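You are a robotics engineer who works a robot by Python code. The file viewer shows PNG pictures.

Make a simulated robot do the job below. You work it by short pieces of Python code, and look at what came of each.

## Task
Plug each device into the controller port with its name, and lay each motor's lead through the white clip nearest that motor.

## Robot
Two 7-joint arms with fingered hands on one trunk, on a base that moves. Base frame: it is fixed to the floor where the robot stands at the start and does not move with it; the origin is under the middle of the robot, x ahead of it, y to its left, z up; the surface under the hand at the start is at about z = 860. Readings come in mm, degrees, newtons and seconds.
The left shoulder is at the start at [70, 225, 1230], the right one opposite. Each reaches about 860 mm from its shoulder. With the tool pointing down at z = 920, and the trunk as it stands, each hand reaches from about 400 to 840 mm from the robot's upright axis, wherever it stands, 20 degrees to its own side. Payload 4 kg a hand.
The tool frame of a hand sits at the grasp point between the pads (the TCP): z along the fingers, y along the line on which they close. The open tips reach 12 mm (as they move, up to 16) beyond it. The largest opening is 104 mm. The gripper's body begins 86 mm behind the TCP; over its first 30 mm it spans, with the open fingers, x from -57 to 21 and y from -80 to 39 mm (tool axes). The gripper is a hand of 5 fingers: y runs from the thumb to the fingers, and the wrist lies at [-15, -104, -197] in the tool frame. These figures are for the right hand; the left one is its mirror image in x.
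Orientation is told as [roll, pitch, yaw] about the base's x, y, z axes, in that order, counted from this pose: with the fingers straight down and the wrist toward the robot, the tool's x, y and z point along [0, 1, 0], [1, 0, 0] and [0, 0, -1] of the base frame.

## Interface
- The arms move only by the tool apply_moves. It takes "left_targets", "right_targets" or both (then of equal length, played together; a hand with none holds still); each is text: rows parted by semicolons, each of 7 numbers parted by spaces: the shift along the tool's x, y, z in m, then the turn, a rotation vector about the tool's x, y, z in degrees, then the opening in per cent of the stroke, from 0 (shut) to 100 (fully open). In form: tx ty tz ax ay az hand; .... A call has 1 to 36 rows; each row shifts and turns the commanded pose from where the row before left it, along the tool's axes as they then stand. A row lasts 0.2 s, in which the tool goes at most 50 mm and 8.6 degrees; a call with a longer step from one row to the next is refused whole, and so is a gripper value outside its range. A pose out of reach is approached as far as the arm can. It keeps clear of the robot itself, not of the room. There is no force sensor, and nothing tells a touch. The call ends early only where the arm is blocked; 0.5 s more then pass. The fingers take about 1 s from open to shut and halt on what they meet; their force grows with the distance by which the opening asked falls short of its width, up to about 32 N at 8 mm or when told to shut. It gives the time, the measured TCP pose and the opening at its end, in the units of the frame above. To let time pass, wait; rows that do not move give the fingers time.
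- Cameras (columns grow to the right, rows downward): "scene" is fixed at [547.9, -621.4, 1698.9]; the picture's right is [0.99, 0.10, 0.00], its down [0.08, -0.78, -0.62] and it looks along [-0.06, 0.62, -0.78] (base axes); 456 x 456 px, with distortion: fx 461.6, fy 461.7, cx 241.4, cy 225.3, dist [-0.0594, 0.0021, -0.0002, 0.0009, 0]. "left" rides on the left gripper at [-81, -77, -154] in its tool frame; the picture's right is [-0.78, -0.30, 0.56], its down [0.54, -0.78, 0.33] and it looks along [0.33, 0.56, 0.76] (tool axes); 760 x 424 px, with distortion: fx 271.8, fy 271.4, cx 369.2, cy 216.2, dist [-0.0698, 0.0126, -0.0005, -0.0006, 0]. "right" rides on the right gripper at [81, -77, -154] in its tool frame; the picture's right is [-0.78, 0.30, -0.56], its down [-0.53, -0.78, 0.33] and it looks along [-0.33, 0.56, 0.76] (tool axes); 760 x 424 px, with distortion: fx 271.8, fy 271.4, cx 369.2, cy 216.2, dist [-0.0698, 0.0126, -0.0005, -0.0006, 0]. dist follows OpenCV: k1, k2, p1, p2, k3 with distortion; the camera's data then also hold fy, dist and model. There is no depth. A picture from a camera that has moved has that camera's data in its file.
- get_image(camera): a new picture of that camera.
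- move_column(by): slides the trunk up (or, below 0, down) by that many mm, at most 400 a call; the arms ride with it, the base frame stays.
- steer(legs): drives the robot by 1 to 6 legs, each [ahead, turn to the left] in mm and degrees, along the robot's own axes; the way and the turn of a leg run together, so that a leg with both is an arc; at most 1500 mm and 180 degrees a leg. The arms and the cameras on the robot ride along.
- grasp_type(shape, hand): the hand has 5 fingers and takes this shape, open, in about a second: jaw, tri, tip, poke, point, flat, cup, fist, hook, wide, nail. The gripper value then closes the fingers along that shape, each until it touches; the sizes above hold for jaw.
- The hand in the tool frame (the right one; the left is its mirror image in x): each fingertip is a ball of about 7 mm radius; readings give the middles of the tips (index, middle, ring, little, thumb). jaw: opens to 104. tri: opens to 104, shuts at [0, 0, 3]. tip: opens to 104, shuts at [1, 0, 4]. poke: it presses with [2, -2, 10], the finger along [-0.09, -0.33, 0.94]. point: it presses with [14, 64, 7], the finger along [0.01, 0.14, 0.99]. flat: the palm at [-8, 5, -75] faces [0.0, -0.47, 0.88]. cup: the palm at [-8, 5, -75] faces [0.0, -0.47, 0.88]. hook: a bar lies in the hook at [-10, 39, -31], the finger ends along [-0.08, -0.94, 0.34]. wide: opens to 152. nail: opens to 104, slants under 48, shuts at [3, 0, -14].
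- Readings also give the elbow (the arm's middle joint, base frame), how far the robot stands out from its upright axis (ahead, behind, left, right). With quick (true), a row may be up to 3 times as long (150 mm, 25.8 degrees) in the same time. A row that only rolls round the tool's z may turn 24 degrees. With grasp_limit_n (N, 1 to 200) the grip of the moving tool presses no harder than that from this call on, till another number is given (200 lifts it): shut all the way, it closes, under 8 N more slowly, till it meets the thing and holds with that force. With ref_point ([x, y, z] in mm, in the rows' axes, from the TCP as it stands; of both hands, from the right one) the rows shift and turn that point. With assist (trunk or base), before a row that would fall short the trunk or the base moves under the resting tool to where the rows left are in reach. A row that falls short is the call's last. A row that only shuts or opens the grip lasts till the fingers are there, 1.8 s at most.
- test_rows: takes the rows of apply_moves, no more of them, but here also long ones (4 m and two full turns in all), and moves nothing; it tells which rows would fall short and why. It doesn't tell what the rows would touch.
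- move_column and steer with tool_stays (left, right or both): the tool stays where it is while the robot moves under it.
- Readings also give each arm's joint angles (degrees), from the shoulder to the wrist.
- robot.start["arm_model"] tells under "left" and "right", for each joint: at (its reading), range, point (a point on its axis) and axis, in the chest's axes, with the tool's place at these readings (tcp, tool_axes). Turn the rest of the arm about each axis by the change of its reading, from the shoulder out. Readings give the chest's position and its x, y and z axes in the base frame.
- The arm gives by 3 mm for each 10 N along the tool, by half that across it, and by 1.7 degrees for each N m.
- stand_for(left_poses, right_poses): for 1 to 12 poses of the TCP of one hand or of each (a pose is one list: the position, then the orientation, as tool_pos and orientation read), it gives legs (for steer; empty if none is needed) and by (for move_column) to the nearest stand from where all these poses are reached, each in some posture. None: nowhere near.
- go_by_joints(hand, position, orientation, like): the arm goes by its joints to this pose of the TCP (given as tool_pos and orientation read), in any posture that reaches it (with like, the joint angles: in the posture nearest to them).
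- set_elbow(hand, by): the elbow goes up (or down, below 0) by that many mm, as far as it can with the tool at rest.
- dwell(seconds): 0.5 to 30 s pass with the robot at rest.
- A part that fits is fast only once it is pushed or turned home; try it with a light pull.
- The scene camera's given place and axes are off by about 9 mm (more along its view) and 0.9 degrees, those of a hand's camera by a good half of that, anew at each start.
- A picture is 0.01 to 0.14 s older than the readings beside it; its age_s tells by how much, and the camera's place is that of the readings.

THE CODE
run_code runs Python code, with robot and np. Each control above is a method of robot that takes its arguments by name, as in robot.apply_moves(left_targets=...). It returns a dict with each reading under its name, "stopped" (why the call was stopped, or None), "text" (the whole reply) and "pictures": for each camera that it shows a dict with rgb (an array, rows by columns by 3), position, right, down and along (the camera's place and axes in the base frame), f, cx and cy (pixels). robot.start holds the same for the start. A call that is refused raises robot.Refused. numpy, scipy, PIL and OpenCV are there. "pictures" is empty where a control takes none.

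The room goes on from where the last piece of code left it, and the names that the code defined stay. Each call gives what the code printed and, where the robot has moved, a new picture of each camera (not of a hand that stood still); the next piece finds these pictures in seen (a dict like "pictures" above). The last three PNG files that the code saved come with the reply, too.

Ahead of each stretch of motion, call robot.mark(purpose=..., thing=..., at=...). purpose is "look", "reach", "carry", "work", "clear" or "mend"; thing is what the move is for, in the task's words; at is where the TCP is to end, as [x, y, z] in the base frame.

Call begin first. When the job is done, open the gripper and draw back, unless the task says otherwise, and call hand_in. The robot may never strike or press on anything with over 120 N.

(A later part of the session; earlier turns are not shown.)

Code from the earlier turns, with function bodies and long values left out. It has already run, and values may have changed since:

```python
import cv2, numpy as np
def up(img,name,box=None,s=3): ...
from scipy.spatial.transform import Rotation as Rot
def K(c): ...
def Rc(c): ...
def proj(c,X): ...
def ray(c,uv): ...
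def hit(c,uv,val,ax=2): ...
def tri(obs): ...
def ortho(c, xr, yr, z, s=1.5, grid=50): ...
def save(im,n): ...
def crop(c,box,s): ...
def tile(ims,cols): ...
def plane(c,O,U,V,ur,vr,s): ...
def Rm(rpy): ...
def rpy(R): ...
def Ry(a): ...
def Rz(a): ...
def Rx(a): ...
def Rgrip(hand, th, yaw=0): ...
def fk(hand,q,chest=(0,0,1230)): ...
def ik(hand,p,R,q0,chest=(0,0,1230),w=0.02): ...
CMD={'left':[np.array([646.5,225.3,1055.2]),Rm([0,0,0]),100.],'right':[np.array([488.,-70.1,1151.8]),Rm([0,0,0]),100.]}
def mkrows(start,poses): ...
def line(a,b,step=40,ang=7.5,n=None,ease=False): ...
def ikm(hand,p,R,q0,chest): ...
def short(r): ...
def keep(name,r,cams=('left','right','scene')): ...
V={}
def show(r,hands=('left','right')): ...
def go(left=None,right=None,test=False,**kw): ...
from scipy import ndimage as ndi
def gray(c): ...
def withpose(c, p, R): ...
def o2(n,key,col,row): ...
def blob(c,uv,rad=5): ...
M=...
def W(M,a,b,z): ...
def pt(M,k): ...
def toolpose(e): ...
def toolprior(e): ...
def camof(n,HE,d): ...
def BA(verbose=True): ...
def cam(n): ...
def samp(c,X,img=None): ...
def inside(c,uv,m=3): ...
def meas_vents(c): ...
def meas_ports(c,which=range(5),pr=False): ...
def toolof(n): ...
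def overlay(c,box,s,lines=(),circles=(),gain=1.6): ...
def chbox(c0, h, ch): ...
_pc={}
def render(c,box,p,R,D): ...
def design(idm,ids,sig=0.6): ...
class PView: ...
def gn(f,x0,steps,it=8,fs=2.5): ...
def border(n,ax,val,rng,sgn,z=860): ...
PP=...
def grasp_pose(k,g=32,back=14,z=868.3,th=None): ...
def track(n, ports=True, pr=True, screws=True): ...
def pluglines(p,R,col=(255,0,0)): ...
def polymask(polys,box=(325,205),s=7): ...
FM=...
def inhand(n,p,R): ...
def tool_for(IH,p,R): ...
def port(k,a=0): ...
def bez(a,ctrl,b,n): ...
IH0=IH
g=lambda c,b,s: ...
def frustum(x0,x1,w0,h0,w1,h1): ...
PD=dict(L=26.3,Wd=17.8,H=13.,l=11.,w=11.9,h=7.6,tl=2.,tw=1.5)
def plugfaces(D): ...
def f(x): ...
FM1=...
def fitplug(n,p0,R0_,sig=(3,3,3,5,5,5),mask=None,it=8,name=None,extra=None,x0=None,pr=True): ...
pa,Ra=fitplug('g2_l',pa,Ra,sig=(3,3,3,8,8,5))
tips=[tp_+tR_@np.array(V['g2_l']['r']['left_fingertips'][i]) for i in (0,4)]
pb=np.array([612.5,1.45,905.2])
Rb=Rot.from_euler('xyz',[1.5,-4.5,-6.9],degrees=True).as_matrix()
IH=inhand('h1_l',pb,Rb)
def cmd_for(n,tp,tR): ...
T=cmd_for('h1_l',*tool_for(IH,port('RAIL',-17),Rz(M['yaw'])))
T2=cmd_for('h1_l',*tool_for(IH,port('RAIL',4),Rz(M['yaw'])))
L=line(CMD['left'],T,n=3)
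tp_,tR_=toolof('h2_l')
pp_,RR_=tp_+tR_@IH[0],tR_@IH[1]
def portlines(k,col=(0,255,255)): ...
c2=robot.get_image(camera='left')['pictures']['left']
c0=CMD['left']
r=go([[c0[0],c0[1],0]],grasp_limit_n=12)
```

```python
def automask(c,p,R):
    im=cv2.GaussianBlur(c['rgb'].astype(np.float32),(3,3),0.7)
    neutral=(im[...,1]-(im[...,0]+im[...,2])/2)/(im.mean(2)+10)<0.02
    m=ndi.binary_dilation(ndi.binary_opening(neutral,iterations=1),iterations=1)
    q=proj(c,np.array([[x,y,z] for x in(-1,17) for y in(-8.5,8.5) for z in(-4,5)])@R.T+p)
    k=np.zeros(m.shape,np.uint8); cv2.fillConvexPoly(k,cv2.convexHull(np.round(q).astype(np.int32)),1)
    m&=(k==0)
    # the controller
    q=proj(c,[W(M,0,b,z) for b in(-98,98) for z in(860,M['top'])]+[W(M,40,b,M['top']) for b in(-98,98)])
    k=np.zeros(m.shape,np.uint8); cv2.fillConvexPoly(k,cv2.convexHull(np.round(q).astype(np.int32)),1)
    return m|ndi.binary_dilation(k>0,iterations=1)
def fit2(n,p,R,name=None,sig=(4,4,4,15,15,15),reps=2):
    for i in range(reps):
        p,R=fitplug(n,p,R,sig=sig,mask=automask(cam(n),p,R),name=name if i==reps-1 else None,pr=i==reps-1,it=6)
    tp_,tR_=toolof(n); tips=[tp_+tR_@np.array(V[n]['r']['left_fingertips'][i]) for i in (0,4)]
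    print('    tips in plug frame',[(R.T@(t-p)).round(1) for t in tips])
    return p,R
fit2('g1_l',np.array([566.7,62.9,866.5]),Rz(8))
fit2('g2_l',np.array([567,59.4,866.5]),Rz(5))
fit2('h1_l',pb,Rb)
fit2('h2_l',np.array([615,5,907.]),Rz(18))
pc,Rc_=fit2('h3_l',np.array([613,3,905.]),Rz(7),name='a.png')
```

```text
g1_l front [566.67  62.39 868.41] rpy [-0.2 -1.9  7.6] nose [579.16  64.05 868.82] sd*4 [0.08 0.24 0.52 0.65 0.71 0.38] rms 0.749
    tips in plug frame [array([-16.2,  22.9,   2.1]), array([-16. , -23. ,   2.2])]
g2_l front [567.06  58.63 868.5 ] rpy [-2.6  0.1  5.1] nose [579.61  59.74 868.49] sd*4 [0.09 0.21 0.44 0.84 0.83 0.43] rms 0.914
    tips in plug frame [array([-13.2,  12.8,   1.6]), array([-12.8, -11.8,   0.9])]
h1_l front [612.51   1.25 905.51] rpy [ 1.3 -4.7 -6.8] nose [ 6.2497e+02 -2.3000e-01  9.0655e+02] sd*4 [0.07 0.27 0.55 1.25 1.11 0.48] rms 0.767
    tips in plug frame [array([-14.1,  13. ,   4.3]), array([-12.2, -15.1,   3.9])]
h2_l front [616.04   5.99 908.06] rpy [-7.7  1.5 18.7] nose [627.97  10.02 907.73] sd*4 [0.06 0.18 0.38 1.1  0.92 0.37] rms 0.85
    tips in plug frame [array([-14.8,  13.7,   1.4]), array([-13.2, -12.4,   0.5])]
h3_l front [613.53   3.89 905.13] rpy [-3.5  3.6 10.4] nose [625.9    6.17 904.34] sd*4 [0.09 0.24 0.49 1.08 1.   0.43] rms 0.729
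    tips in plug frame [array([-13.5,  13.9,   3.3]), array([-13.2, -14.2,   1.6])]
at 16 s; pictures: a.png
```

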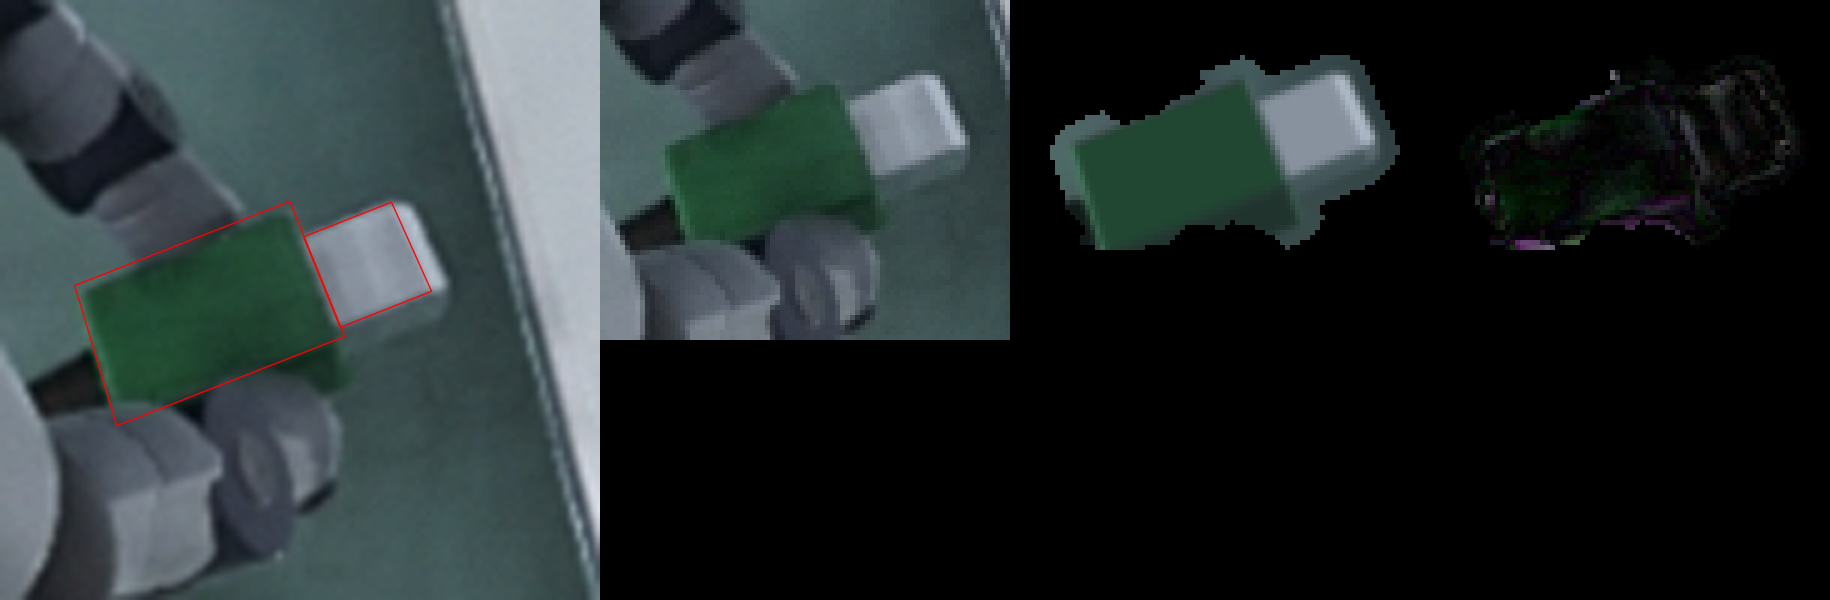

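View /workdir/runs/start0/a.png

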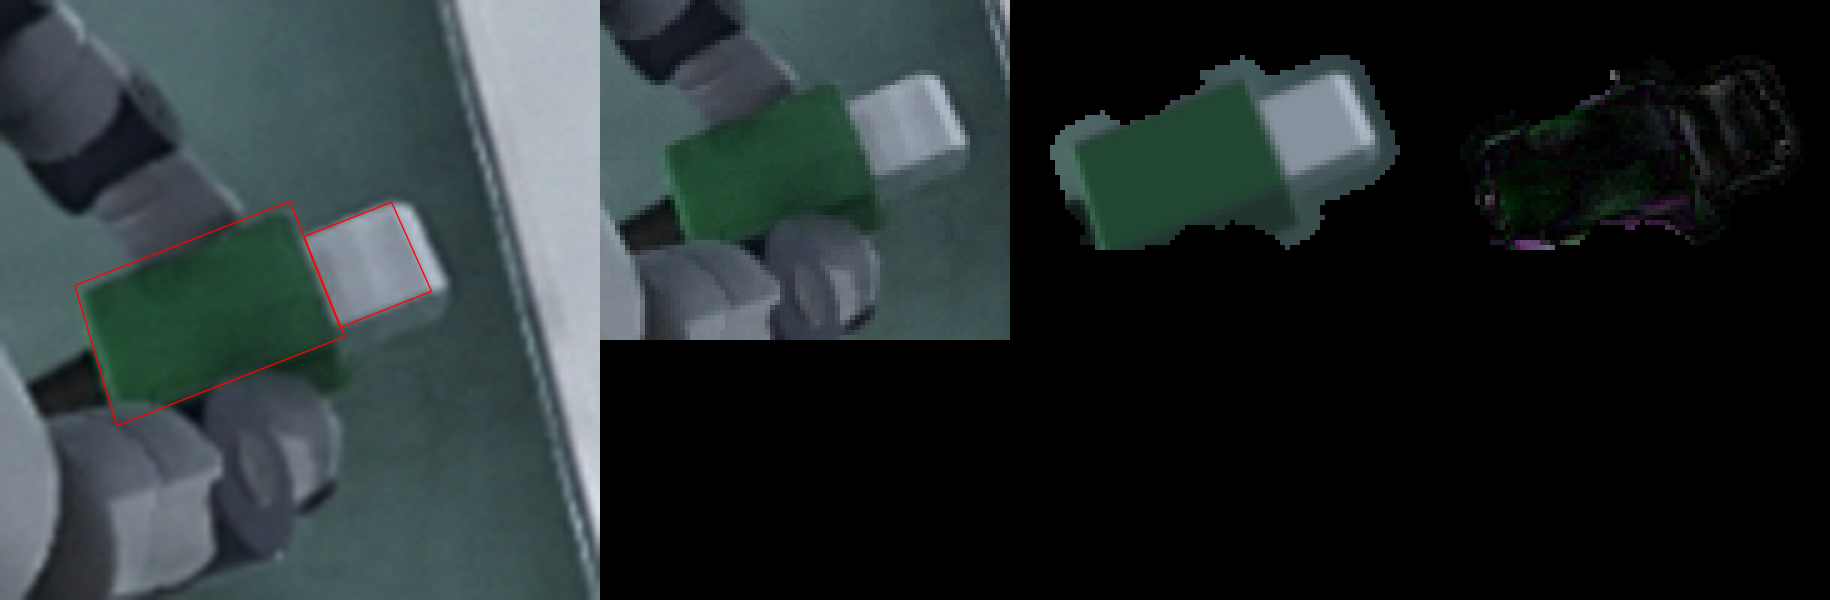

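```python
def debias(n,p,dz):
    d=p-cam(n)['position']; return p+d*(dz/d[2])
pc2=debias('h3_l',pc,-1.3); Rc2=Rot.from_euler('xyz',[-2,3.9,10.4],degrees=True).as_matrix()
IH=inhand('h3_l',pc2,Rc2); print(IH[0].round(2),IH0[0].round(2),Rot.from_matrix(IH[1]@IH0[1].T).as_rotvec(degrees=True).round(1))
def cmd_for(n,tp,tR,k=1.):
    ap,aR=toolof(n); e=V[n]['cmd']
    return [tp-k*(ap-e[0]),Rot.from_rotvec(-k*Rot.from_matrix(aR@e[1].T).as_rotvec()).as_matrix()@tR,0]
T=cmd_for('h3_l',*tool_for(IH,port('RAIL',-17),Rz(M['yaw'])),k=0.5)
L=line(CMD['left'],T,n=3); print(T[0],rpy(T[1]))
def look(name,r,k,fit=True):
    show(r,['left']); keep(name,r,['left']); n=name+'_l'; track(n,ports=False)
    tp_,tR_=toolof(n); pp_,RR_=tp_+tR_@IH[0],tR_@IH[1]
    print('predicted',pp_.round(2),Rot.from_matrix(RR_).as_euler('xyz',degrees=True).round(1),'port',port(k).round(2))
    p,R=fit2(n,pp_,RR_) if fit else (pp_,RR_)
    save(overlay(cam(n),(325,205,465,335),6,lines=pluglines(p,R)+portlines(k)),'a.png')
    return p,R
r=go(L); pc,Rc_=look('h4',r,'RAIL')
```

```text
[-12.18  -1.4   12.46] [-11.21  -1.32  12.45] [-0.2 -0.6 -3.9]
[600.88270209   6.00097571 911.32343851] [-24.33231018  -1.60443672  89.3879256 ]
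t 17.3 stopped None chest [-0.3, -1.6, 1321.4]
left [599.3   7.2 910.1] [-24.4, -1.8, 89.3] err [-1.6  1.2 -1.2] [ 0.19 -0.07 -0.09] open 12.2 q [58.2, -8.9, -84.3, 51.0, 21.3, -103.6, 158.1] elbow [344.6, 153.0, 1152.4]
   tips [[-1.2, 11.9, 3.4], [8.2, -2.1, -59.5], [25.7, -3.7, -65.0], [37.0, -6.4, -70.8], [-1.4, -16.8, 3.4]]
h4_l 30 rms 0.04 dv [ 0.32 -0.59 -0.2  -0.01  0.07  0.12] tool [600.5    6.02 910.35] minus cmd [-0.38  0.02 -0.98] [0.18 0.   0.03]
predicted [616.72   4.66 903.97] [0.1 0.1 0.3] port [633.87   3.87 904.61]
h4_l front [616.01   3.46 904.85] rpy [-1.3 -0.5 -2.7] nose [628.6    2.86 904.97] sd*4 [0.09 0.26 0.5  1.25 1.28 0.62] rms 0.714
    tips in plug frame [array([-13.5,  13.8,   3.7]), array([-12.3, -14.8,   2.2])]
at 17 s; pictures: scene, left, a.png
```

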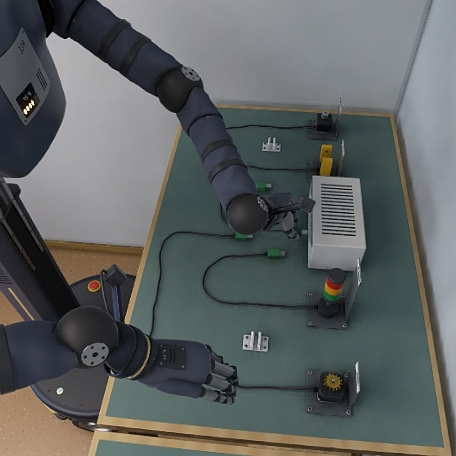

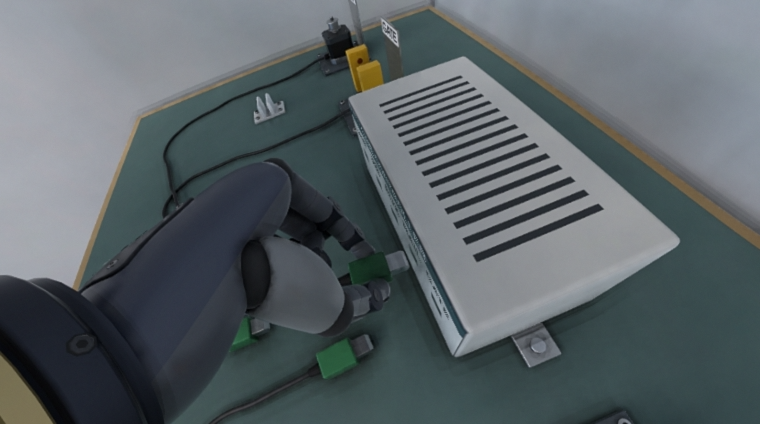

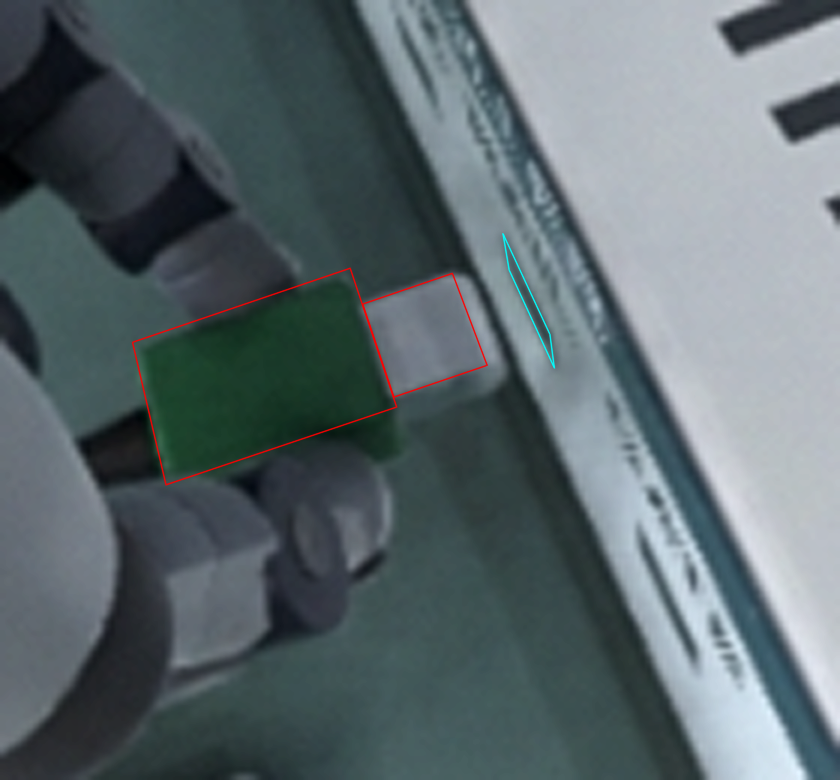

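```python
IH=inhand('h4_l',debias('h4_l',pc,-1.2),Rc_)
robot.mark(purpose='work',thing="left motor's plug into the RAIL port",at=[618.,6.,911.])
Rt=Rz(M['yaw']-0.7)@Rx(-1)
T1=cmd_for('h4_l',*tool_for(IH,port('RAIL',-15),Rt)); T2=cmd_for('h4_l',*tool_for(IH,port('RAIL',-7),Rt))
print(CMD['left'][0],T1[0],T2[0],rpy(T2[1]))
r=go([T1]+line(T1,T2,n=3)); pc,Rc_=look('h5',r,'RAIL')
```

```text
[600.88270209   6.00097571 911.32343851] [603.72416731   5.21958638 912.43483558] [611.72415328   5.23457076 912.43483558] [-23.78705395  -1.88374149  91.52434997]
t 18.7 stopped None chest [-0.7, -1.0, 1321.6]
left [609.9   5.4 911.4] [-23.7, -1.7, 91.5] err [-1.8  0.2 -1. ] [-0.19  0.08 -0.02] open 11.9 q [59.1, -11.8, -83.1, 44.2, 21.7, -101.9, 157.0] elbow [344.2, 136.9, 1160.0]
   tips [[-1.2, 11.9, 3.4], [8.2, -2.1, -59.5], [25.7, -3.7, -65.0], [37.0, -6.4, -70.8], [-1.0, -16.0, 3.6]]
h5_l 30 rms 0.03 dv [-0.94 -0.28 -0.5   0.01 -0.03  0.02] tool [609.86   5.29 911.51] minus cmd [-1.86  0.06 -0.92] [-0.18  0.05  0.  ]
predicted [625.38   3.84 904.65] [-1.4  0.  -0.6] port [633.87   3.87 904.61]
h5_l front [624.39   4.51 904.28] rpy [-3.8  1.9 -0. ] nose [636.98   4.5  903.87] sd*4 [0.18 0.41 0.88 1.66 1.29 0.58] rms 0.875
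    tips in plug frame [array([-12.5,  12.5,   5.4]), array([-11.8, -15.3,   2.5])]
at 19 s; pictures: scene, left, a.png
```

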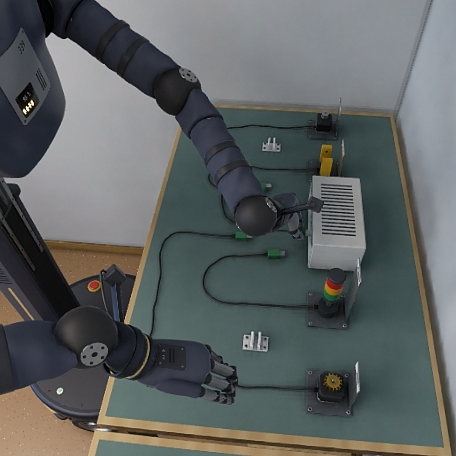

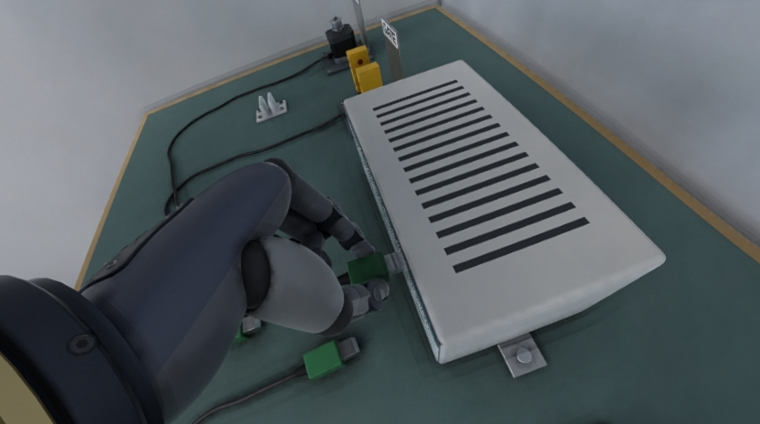

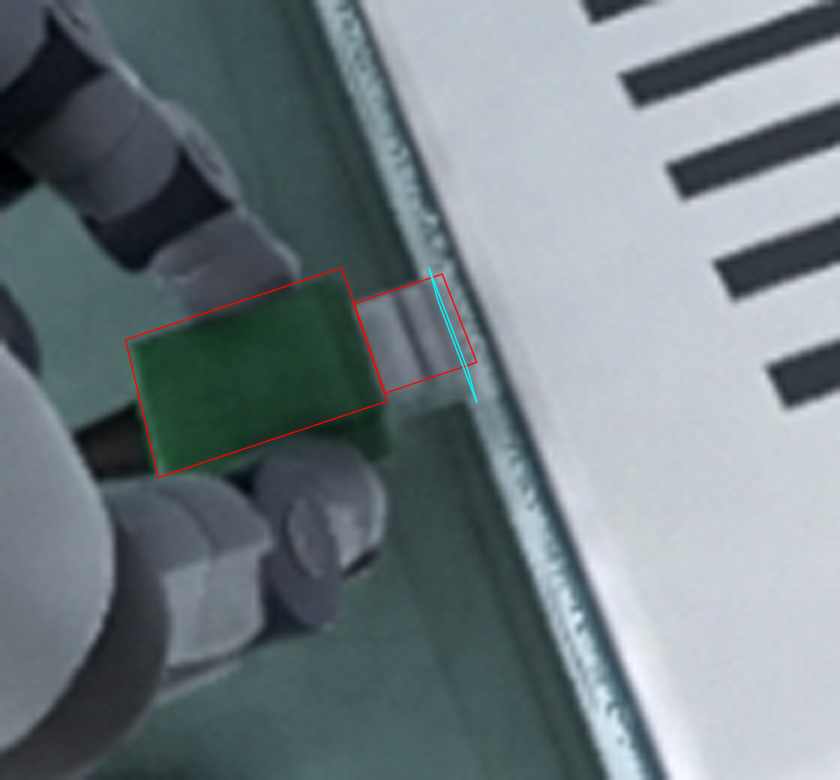

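```python
c0=CMD['left']; T=[c0[0]+[12.5,0,0],c0[1],0]
r=go(line(c0,T,n=4)); pc,Rc_=look('h6',r,'RAIL')
```

```text
t 19.9 stopped None chest [-2.8, 1.0, 1322.2]
left [618.1   6.3 911. ] [-23.6, -1.9, 91.8] err [-6.1  1.1 -1.4] [0.01 0.19 0.28] open 11.8 q [59.8, -13.9, -82.6, 38.9, 21.7, -99.4, 155.2] elbow [342.1, 125.4, 1163.7]
   tips [[-1.2, 11.9, 3.4], [8.2, -2.1, -59.5], [25.7, -3.7, -65.0], [37.0, -6.4, -70.8], [1.7, -15.0, 3.3]]
h6_l 30 rms 0.04 dv [-1.78 -0.48 -0.34 -0.12  0.06 -0.13] tool [618.37   5.66 911.58] minus cmd [-5.86  0.43 -0.86] [-0.11  0.24  0.15]
predicted [633.87   4.26 904.67] [-1.3  0.2 -0.5] port [633.87   3.87 904.61]
h6_l front [627.59  14.5  886.77] rpy [18.9 19.9  7.1] nose [639.35  15.96 882.49] sd*4 [0.24 0.44 0.86 1.1  1.47 0.62] rms 1.058
    tips in plug frame [array([-13.9,  10. ,  16.6]), array([-18.2, -16.2,  21.8])]
at 20 s; pictures: scene, left, a.png
```

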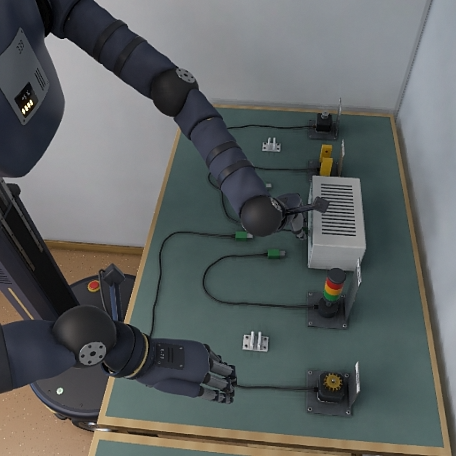

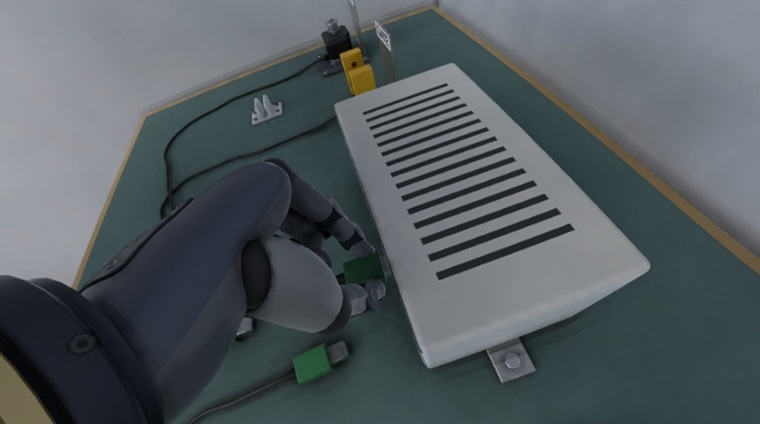

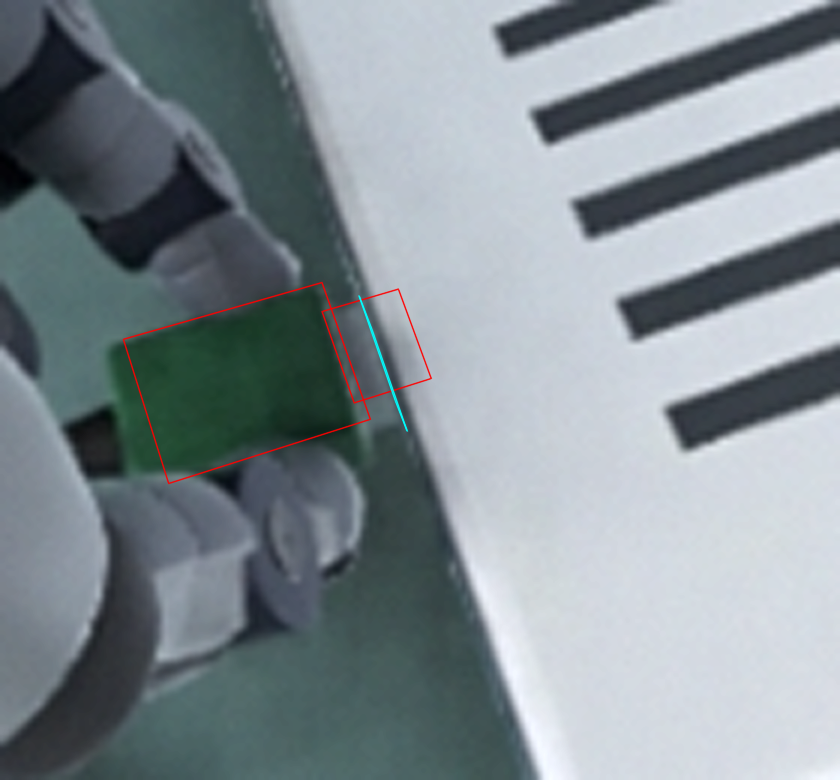

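```python
def gap(n,k,show_=True,z=None):
    c=cam(n); P_=port(k)
    im=plane(c,[0,0,(z or P_[2])+6.5],(1,0,0),(0,-1,0),(590,645),(-P_[1]-22,-P_[1]+22),12); im=np.clip(im*2.2,0,255).astype(np.uint8)
    for x in range(590,645,5):
        cv2.line(im,((x-590)*12,0),((x-590)*12,15),(255,255,0),1); cv2.putText(im,str(x),((x-590)*12-12,28),0,.4,(255,255,0),1)
    cv2.line(im,(int((P_[0]-590)*12),30),(int((P_[0]-590)*12),70),(0,255,255),1)
    xs=np.arange(590,640,.1); img=c['rgb'].astype(np.float32); gch=(img[...,1]-(img[...,0]+img[...,2])/2)/(img.mean(2)+5)
    pr=np.mean([samp(c,np.c_[xs,np.full(len(xs),P_[1]+b),np.full(len(xs),P_[2]+6.5)],gch)[0] for b in np.arange(-2,4.1,.5)],0)
    hi=np.percentile(pr,75); on=np.where(pr>hi*.5)[0]
    print(n,'green from',xs[on[0]].round(1),'to',xs[on[-1]].round(1),'gap',(P_[0]-xs[on[-1]]).round(1))
    return im
save(tile([gap(n,'RAIL') for n in('h4_l','h5_l','h6_l')],3),'a.png')
```

```text
h4_l green from 590.0 to 615.1 gap 18.8
h5_l green from 597.7 to 623.7 gap 10.2
h6_l green from 603.3 to 629.3 gap 4.6
at 20 s; pictures: a.png
```

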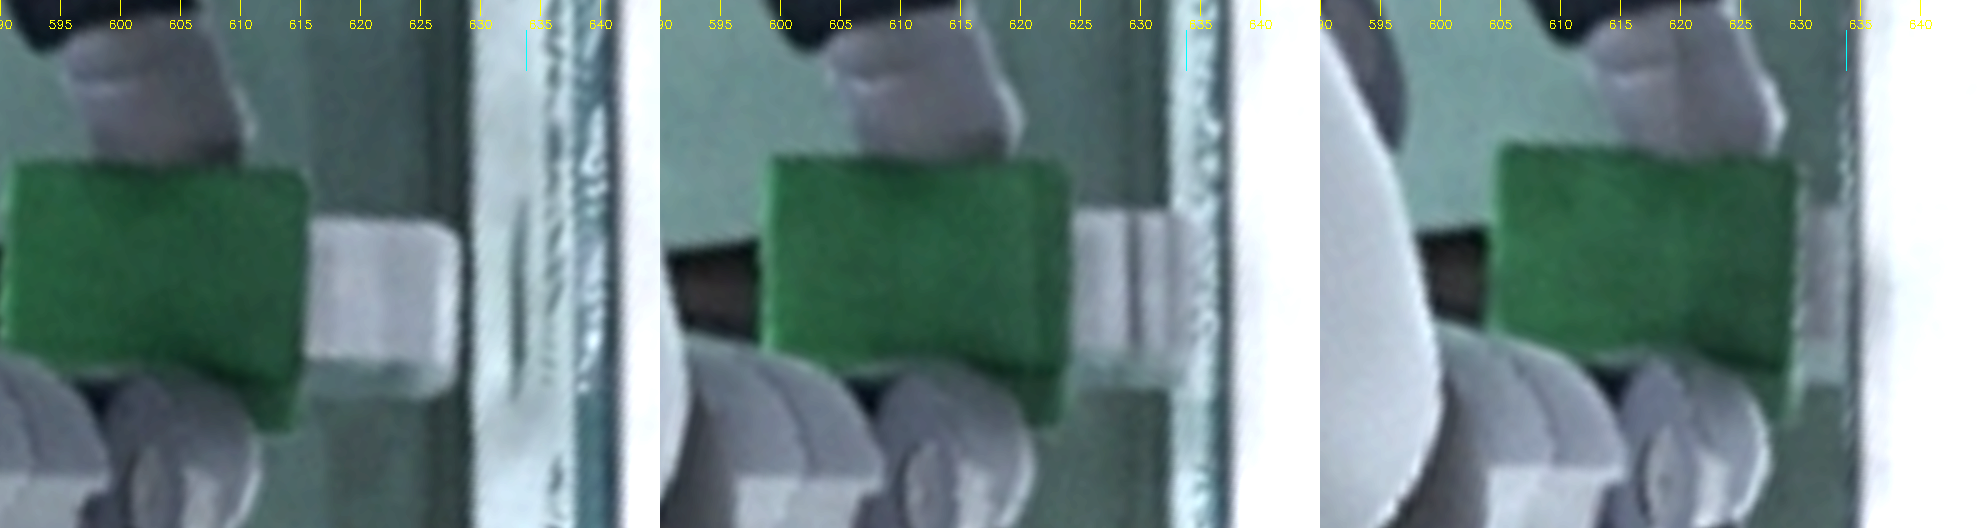

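```python
c0=CMD['left']; T=[c0[0]+[4,0,0],c0[1],0]
r=go([[c0[0],c0[1],0]]+line(c0,T,n=2),grasp_limit_n=24); pc,Rc_=look('h7',r,'RAIL',fit=False)
save(tile([gap(n,'RAIL') for n in('h6_l','h7_l')],2),'a.png')
```

```text
t 20.7 stopped None chest [-2.2, 0.7, 1321.0]
left [621.9   5.5 911.6] [-23.4, -1.8, 91.7] err [-6.3  0.3 -0.8] [-0.09  0.38  0.19] open 10.5 q [60.1, -14.8, -82.5, 36.8, 21.7, -98.4, 154.6] elbow [346.2, 121.3, 1166.9]
   tips [[-1.2, 11.9, 3.4], [8.2, -2.1, -59.5], [25.7, -3.7, -65.0], [37.0, -6.4, -70.8], [2.5, -14.7, 2.6]]
h7_l 30 rms 0.04 dv [-1.47 -0.85 -0.39 -0.02 -0.02 -0.1 ] tool [622.43   4.79 911.13] minus cmd [-5.8  -0.44 -1.31] [-0.12  0.37  0.09]
predicted [637.91   3.38 904.18] [-1.3  0.4 -0.5] port [633.87   3.87 904.61]
h6_l green from 603.3 to 629.3 gap 4.6
h7_l green from 607.6 to 632.0 gap 1.9
at 21 s; pictures: scene, left, a.png
```

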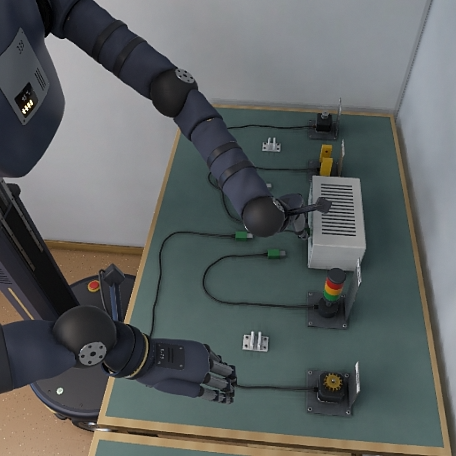

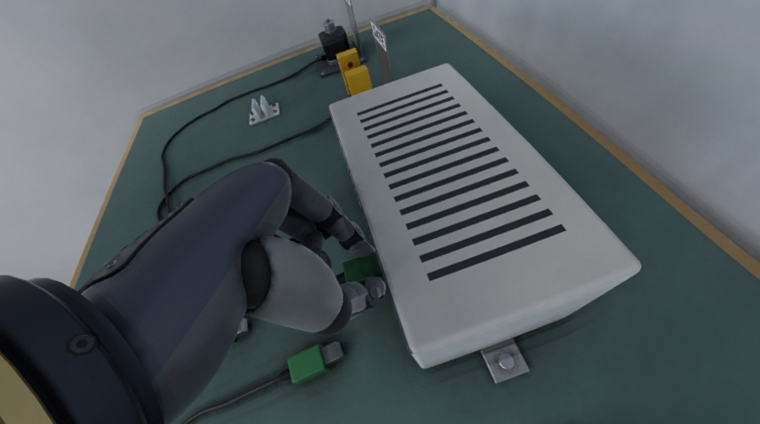

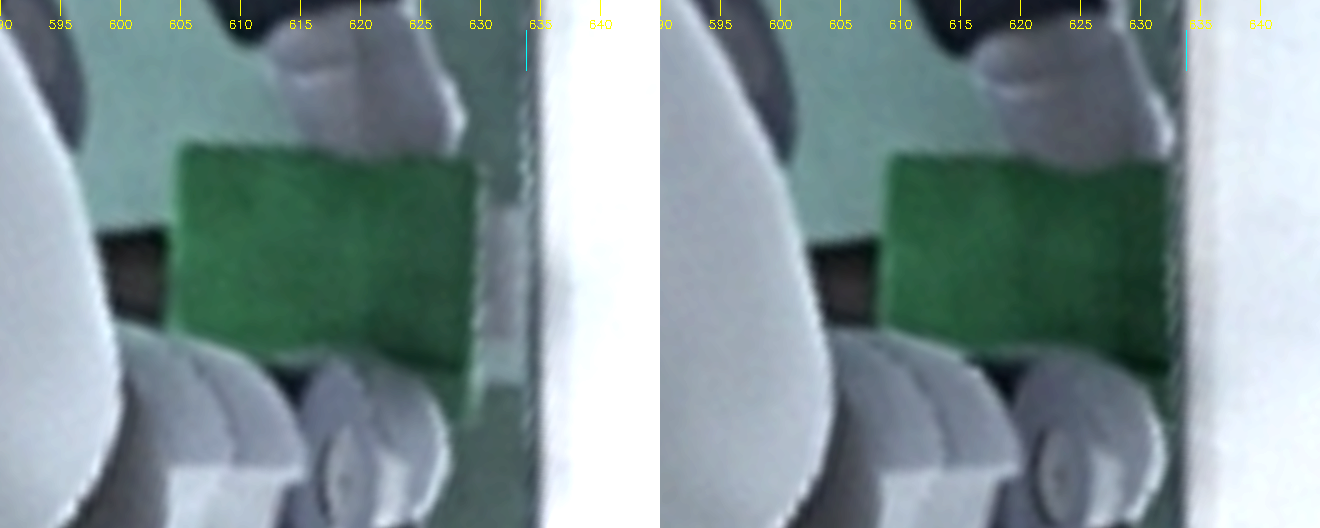

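```python
c0=CMD['left']; f=lambda dx:[c0[0]+[dx,0,0],c0[1],0]
r=go([f(1.5),f(1.5),f(-3.5),f(-8.7)]); pc,Rc_=look('h8',r,'RAIL',fit=False)
save(tile([gap(n,'RAIL') for n in('h7_l','h8_l')],2),'a.png')
```

```text
t 22.1 stopped None chest [0.8, 0.1, 1321.7]
left [621.6   6.  910.6] [-23.8, -1.8, 91.3] err [ 2.1  0.8 -1.8] [-0.08 -0.01 -0.22] open 9.7 q [60.4, -13.0, -84.6, 40.7, 23.6, -99.6, 156.4] elbow [347.5, 130.9, 1167.7]
   tips [[-1.0, 10.6, 3.5], [8.2, -2.1, -59.5], [25.7, -3.7, -65.0], [37.0, -6.4, -70.8], [-1.5, -16.0, 3.4]]
h8_l 30 rms 0.05 dv [-0.37 -0.81 -0.18 -0.07 -0.02 -0.  ] tool [619.86   4.98 911.24] minus cmd [ 0.33 -0.25 -1.19] [-0.16 -0.03 -0.23]
predicted [635.38   3.47 904.41] [-1.3 -0.  -0.9] port [633.87   3.87 904.61]
h7_l green from 607.6 to 632.0 gap 1.9
h8_l green from 607.6 to 633.2 gap 0.7
at 22 s; pictures: scene, a.png
```

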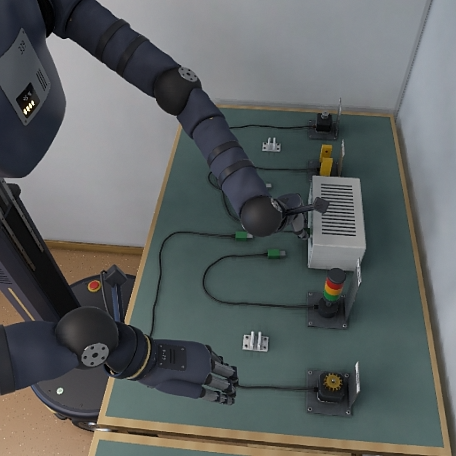

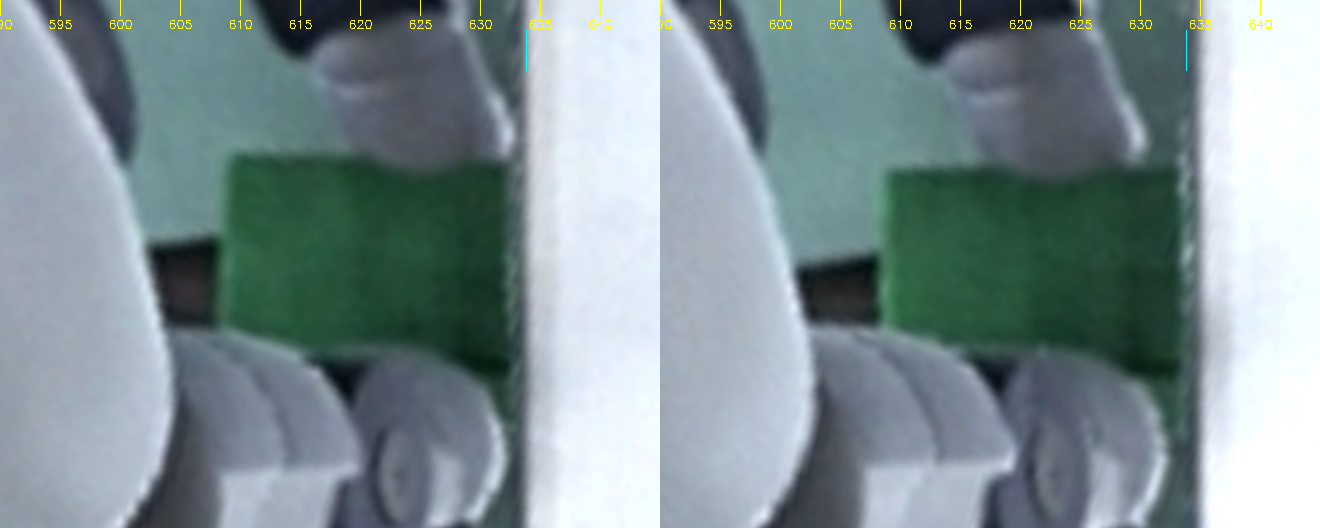

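```python
c0=CMD['left']
G=grasp_pose('JIB',z=869.0); A=[G[0]+[0,0,30],G[1],32]
op=[c0[0]+[0.5,0,0],c0[1],28]
L=bez(op,[op[0]+[-15,0,35],A[0]+[20,0,40]],A,7)
print(A[0],short(go([op]+L+[G],test=True)))
```

```text
[479.82446081   9.71559118 902.62523115] left hand would fall short: row 6, 7 (row 6: joint 6, 7 at its end (1 is at the shoulder); short by 26.0 mm and 0.0 degrees; the last pose is in reach with the trunk moved by 50.0 mm; with assist the robot looks for a place from w
at 22 s; pictures: scene
```

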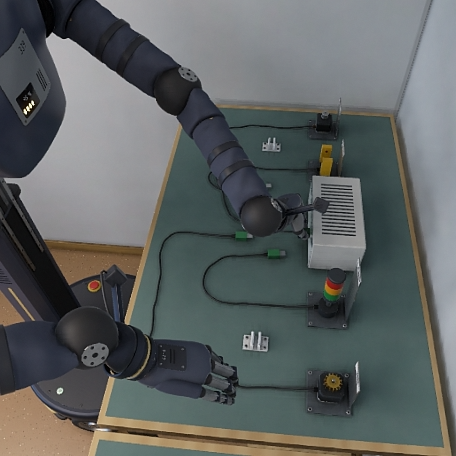

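```python
for th in (25,22,20,17):
  for hz in (30,18):
    G=grasp_pose('JIB',z=869.0,th=th); A=[G[0]+[0,0,hz],G[1],32]
    L=bez(op,[op[0]+[-20,0,28],A[0]+[35,0,25]],A,7)
    print(th,hz,short(go([op]+L+line(A,G,n=2),test=True)))
```

```text
25 30 left hand would fall short: row 6, 7, 8 (row 6: joint 6, 7 at its end (1 is at the shoulder); short by 16.0 mm and 0.0 degrees; the last pose is in reach with the trunk moved by 50.0 mm; with assist the robot looks for a place fro
25 18 left hand would fall short: row 6, 7, 8 (row 6: joint 6, 7 at its end (1 is at the shoulder); short by 10.0 mm and 0.0 degrees; the last pose is in reach with the trunk moved by 50.0 mm; with assist the robot looks for a place fro
22 30 left hand would fall short: row 6, 7, 8 (row 6: joint 6, 7 at its end (1 is at the shoulder); short by 11.0 mm and 0.0 degrees; the last pose is in reach with the trunk moved by -50.0 mm; with assist the robot looks for a place fr
22 18 left hand would fall short: row 7, 8 (row 7: joint 6, 7 at its end (1 is at the shoulder); short by 23.0 mm and 0.0 degrees; the last pose is in reach with the trunk moved by -50.0 mm; with assist the robot looks for a place from 
20 30 left hand would fall short: row 6, 7, 8 (row 6: joint 6, 7 at its end (1 is at the shoulder); short by 7.0 mm and 0.0 degrees; another posture of the arm reaches the last pose; with assist the robot looks for a place from which th
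20 18 left hand would fall short: row 7, 8 (row 7: joint 6, 7 at its end (1 is at the shoulder); short by 19.0 mm and 0.0 degrees; another posture of the arm reaches the last pose; with assist the robot looks for a place from which the 
17 30 left hand would fall short: row 7, 8 (row 7: joint 6, 7 at its end (1 is at the shoulder); short by 19.0 mm and 1.0 degrees; another posture of the arm reaches the last pose; with assist the robot looks for a place from which the 
17 18 left hand would fall short: row 7, 8 (row 7: joint 6, 7 at its end (1 is at the shoulder); short by 9.0 mm and 0.0 degrees; another posture of the arm reaches the last pose; with assist the robot looks for a place from which the r
at 22 s; pictures: scene
```

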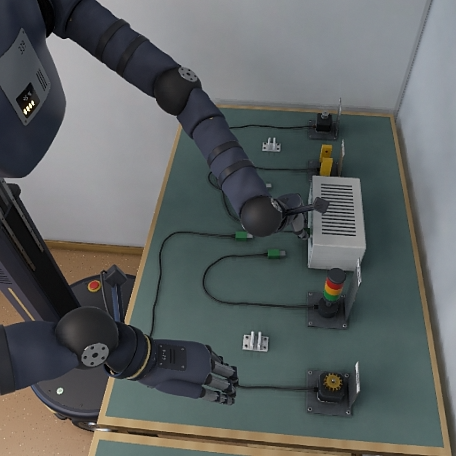

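```python
for dz in (40,55,70):
  for th in (25,22):
    G=grasp_pose('JIB',z=869.0,th=th); A=[G[0]+[0,0,25],G[1],32]
    B=[op[0]+[-30,0,0],op[1],30]; B2=[B[0]+[0,0,dz],B[1],30]
    L=bez(B2,[A[0]+[20,0,30]],A,5)+line(A,G,n=2)
    Tt=[np.array([600,76,911.]),Rgrip('left',th),0]
    L+=bez(G,[G[0]+[0,0,50],Tt[0]+[-40,0,5]],Tt,7)+[[Tt[0]+[30,0,0],Tt[1],0]]
    L=[[x[0]-[0,0,dz],x[1],x[2]] for x in L]
    print(dz,th,short(go([op,B]+L,test=True)))
```

```text
40 25 every row is in reach
40 22 every row is in reach
55 25 every row is in reach
55 22 every row is in reach
70 25 every row is in reach
70 22 every row is in reach
at 22 s; pictures: scene
```

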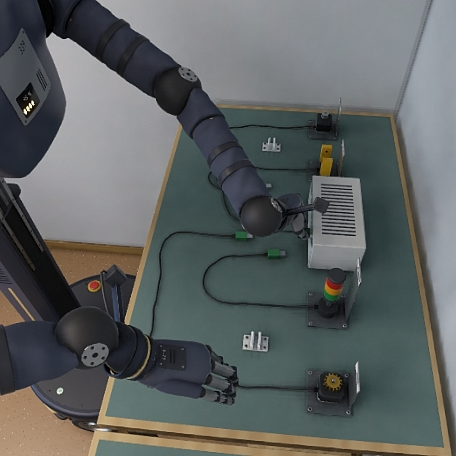

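```python
c0=CMD['left']
robot.mark(purpose='clear',thing="left motor's plug (RAIL)",at=[605.,5.,965.])
op=[c0[0]+[0.5,0,0],c0[1],28]
r=go([[c0[0],c0[1],28],[c0[0]+[-14,0,4],c0[1],30]],grasp_limit_n=12); show(r,['left'])
robot.mark(purpose='reach',thing="right motor's plug (JIB)",at=[480.,10.,873.])
r=robot.move_column(by=50,tool_stays='right'); CMD['left'][0]=CMD['left'][0]+[0,0,50]; show(r)
G=grasp_pose('JIB',z=869.0,th=25); A=[G[0]+[0,0,25],G[1],32]
L=bez(CMD['left'],[A[0]+[20,0,30]],A,5)
t=go(L+line(A,G,n=2),test=True); print(short(t))
if 'every row' in t['text']:
    r=go(L); show(r,['left']); keep('j0',r,['left']); track('j0_l',ports=[0,1,2])
    save(ortho(cam('j0_l'),(430,660),(-80,120),866,4,grid=20),'a.png')
```

```text
t 23.8 stopped None chest [-0.4, -0.3, 1320.9]
left [606.2   4.3 915.1] [-23.9, -1.6, 91.6] err [ 0.7 -0.9 -1.3] [-0.28 -0.12  0.07] open 31.3 q [59.6, -11.0, -84.4, 46.7, 23.2, -103.3, 158.2] elbow [344.7, 143.5, 1160.1]
   tips [[0.2, 22.8, 3.9], [9.2, -4.2, -46.4], [24.8, -7.6, -57.0], [36.9, -8.0, -63.0], [-0.1, -23.4, 2.7]]
t 25.1 stopped None chest [-0.3, -1.3, 1365.8]
left [605.4   4.  964.5] [-23.8, -1.6, 91.6] err [-0.1 -1.2 -1.9] [-0.28 -0.02  0.08] open 31.3 q [60.1, -10.7, -84.6, 47.6, 23.9, -103.9, 158.3] elbow [349.9, 143.1, 1209.6]
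   tips [[0.2, 22.8, 3.9], [9.2, -4.2, -46.4], [24.8, -8.0, -56.1], [36.9, -8.5, -62.7], [-0.1, -23.4, 2.7]]
right [ 440.7 -382.1 1009.5] [0.0, 0.1, 10.0] err [ 0.7 -2.1 -0.5] [-0.02  0.1   0.  ] open 103.7 q [72.8, 86.9, -103.7, 117.4, -134.2, 32.2, -135.9] elbow [99.1, -554.1, 1352.2]
   tips [[6.7, 57.9, 3.2], [-11.2, 59.2, 4.2], [-27.3, 59.2, -0.8], [-42.9, 56.8, -19.3], [-0.7, -59.1, 1.8]]
every row is in reach
t 26.5 stopped None chest [-0.5, -0.3, 1369.8]
left [479.8   9.1 891.7] [-25.2, -0.2, 92.3] err [-0.  -0.6 -5.9] [ 0.21 -0.19 -0.2 ] open 33.4 q [43.5, -2.5, -86.2, 70.0, 14.0, -112.5, 172.6] elbow [294.1, 191.2, 1131.8]
   tips [[0.6, 23.7, 3.8], [9.2, -4.2, -46.4], [24.8, -8.0, -56.1], [36.9, -8.5, -62.7], [-0.2, -24.5, 3.2]]
j0_l 26 rms 0.04 dv [ 0.77 -0.01 -1.75 -0.02  0.02  0.07] tool [480.73   9.58 892.2 ] minus cmd [ 0.91 -0.14 -5.42] [ 0.18 -0.17 -0.13]
at 27 s; pictures: scene, left, a.png
```

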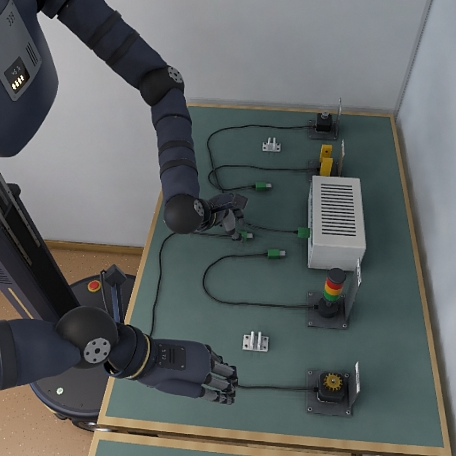

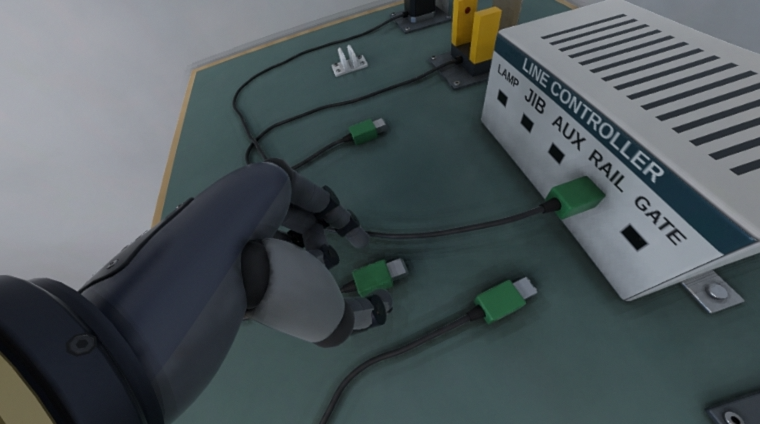

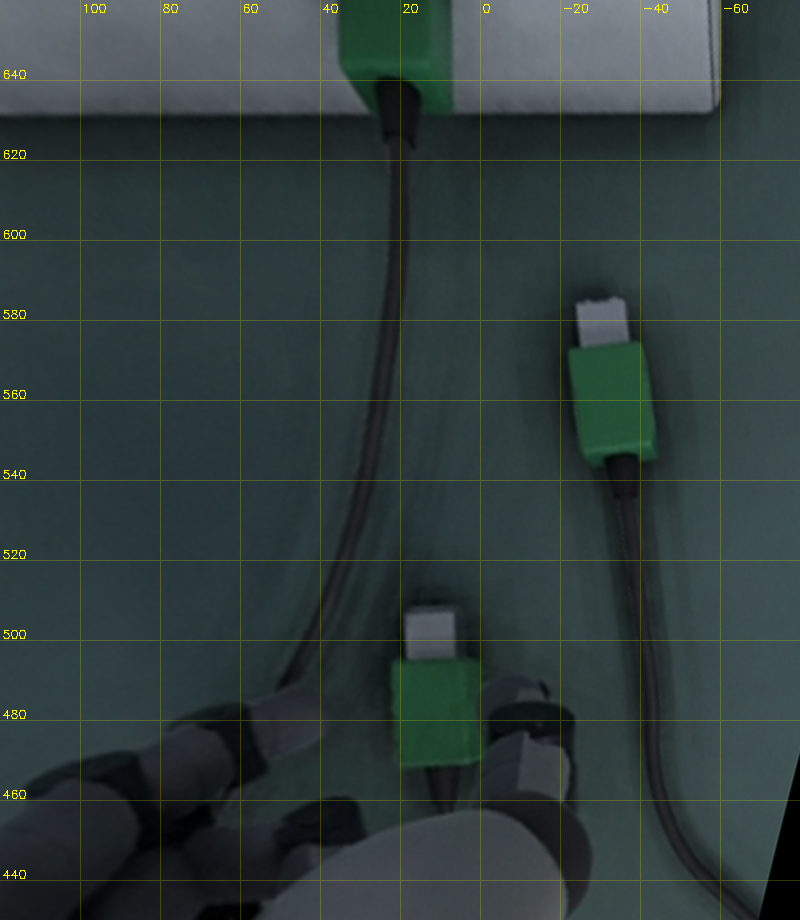

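```python
pj,Rj=fit2('j0_l',np.array(PP['JIB'][:3]),Rz(PP['JIB'][3]),sig=(3,3,.1,.3,.3,5))
CMD['left'][0]=CMD['left'][0]+[0,0,-4.7]     # the trunk move re-based the aim
G=grasp_pose('JIB',g=26,back=15,z=870.3,th=25); G[0]=G[0]+[-0.4,0.2,0]
print(G[0])
a=CMD['left']; L=line([a[0],a[1],26],G,n=2)
r=go(L+[[G[0],G[1],0]],grasp_limit_n=12); show(r,['left']); keep('j1',r,['left']); track('j1_l',ports=[0,1,2])
pa,Ra=fit2('j1_l',np.array(PP['JIB'][:3]),Rz(PP['JIB'][3]),name='a.png')
```

```text
j0_l front [495.71  10.79 866.55] rpy [-0.   0.   3.2] nose [508.29  11.5  866.54] sd*4 [0.07 0.07 0.1  0.29 0.29 0.34] rms 0.762
    tips in plug frame [array([-13.6,  23.3,  22. ]), array([-13.9, -24.9,  22.8])]
[478.42541259   9.87197179 873.92523115]
t 28.8 stopped None chest [-0.3, -0.2, 1369.9]
left [479.3  10.1 876.1] [-25.2, -0.2, 92.3] err [0.9 0.2 2.2] [ 0.21 -0.19 -0.2 ] open 11.9 q [42.3, -3.2, -86.6, 67.3, 13.2, -110.2, 172.9] elbow [294.4, 187.1, 1126.8]
   tips [[-1.1, 13.1, 4.5], [7.8, -3.2, -52.3], [25.9, -6.7, -59.7], [35.9, -6.5, -66.9], [0.1, -14.2, 3.3]]
j1_l 18 rms 0.06 dv [ 0.65 -0.23  1.19  0.04  0.09  0.14] tool [479.64   9.91 876.88] minus cmd [1.22 0.04 2.95] [ 0.24 -0.1  -0.07]
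j1_l front [496.39  10.1  868.18] rpy [ 0.6 -0.7 -0.7] nose [508.99   9.94 868.34] sd*4 [0.09 0.29 0.54 1.07 0.85 0.45] rms 0.878
    tips in plug frame [array([-14.5,  12.9,   5.2]), array([-14.6, -14.4,   5.9])]
at 29 s; pictures: scene, left, a.png
```

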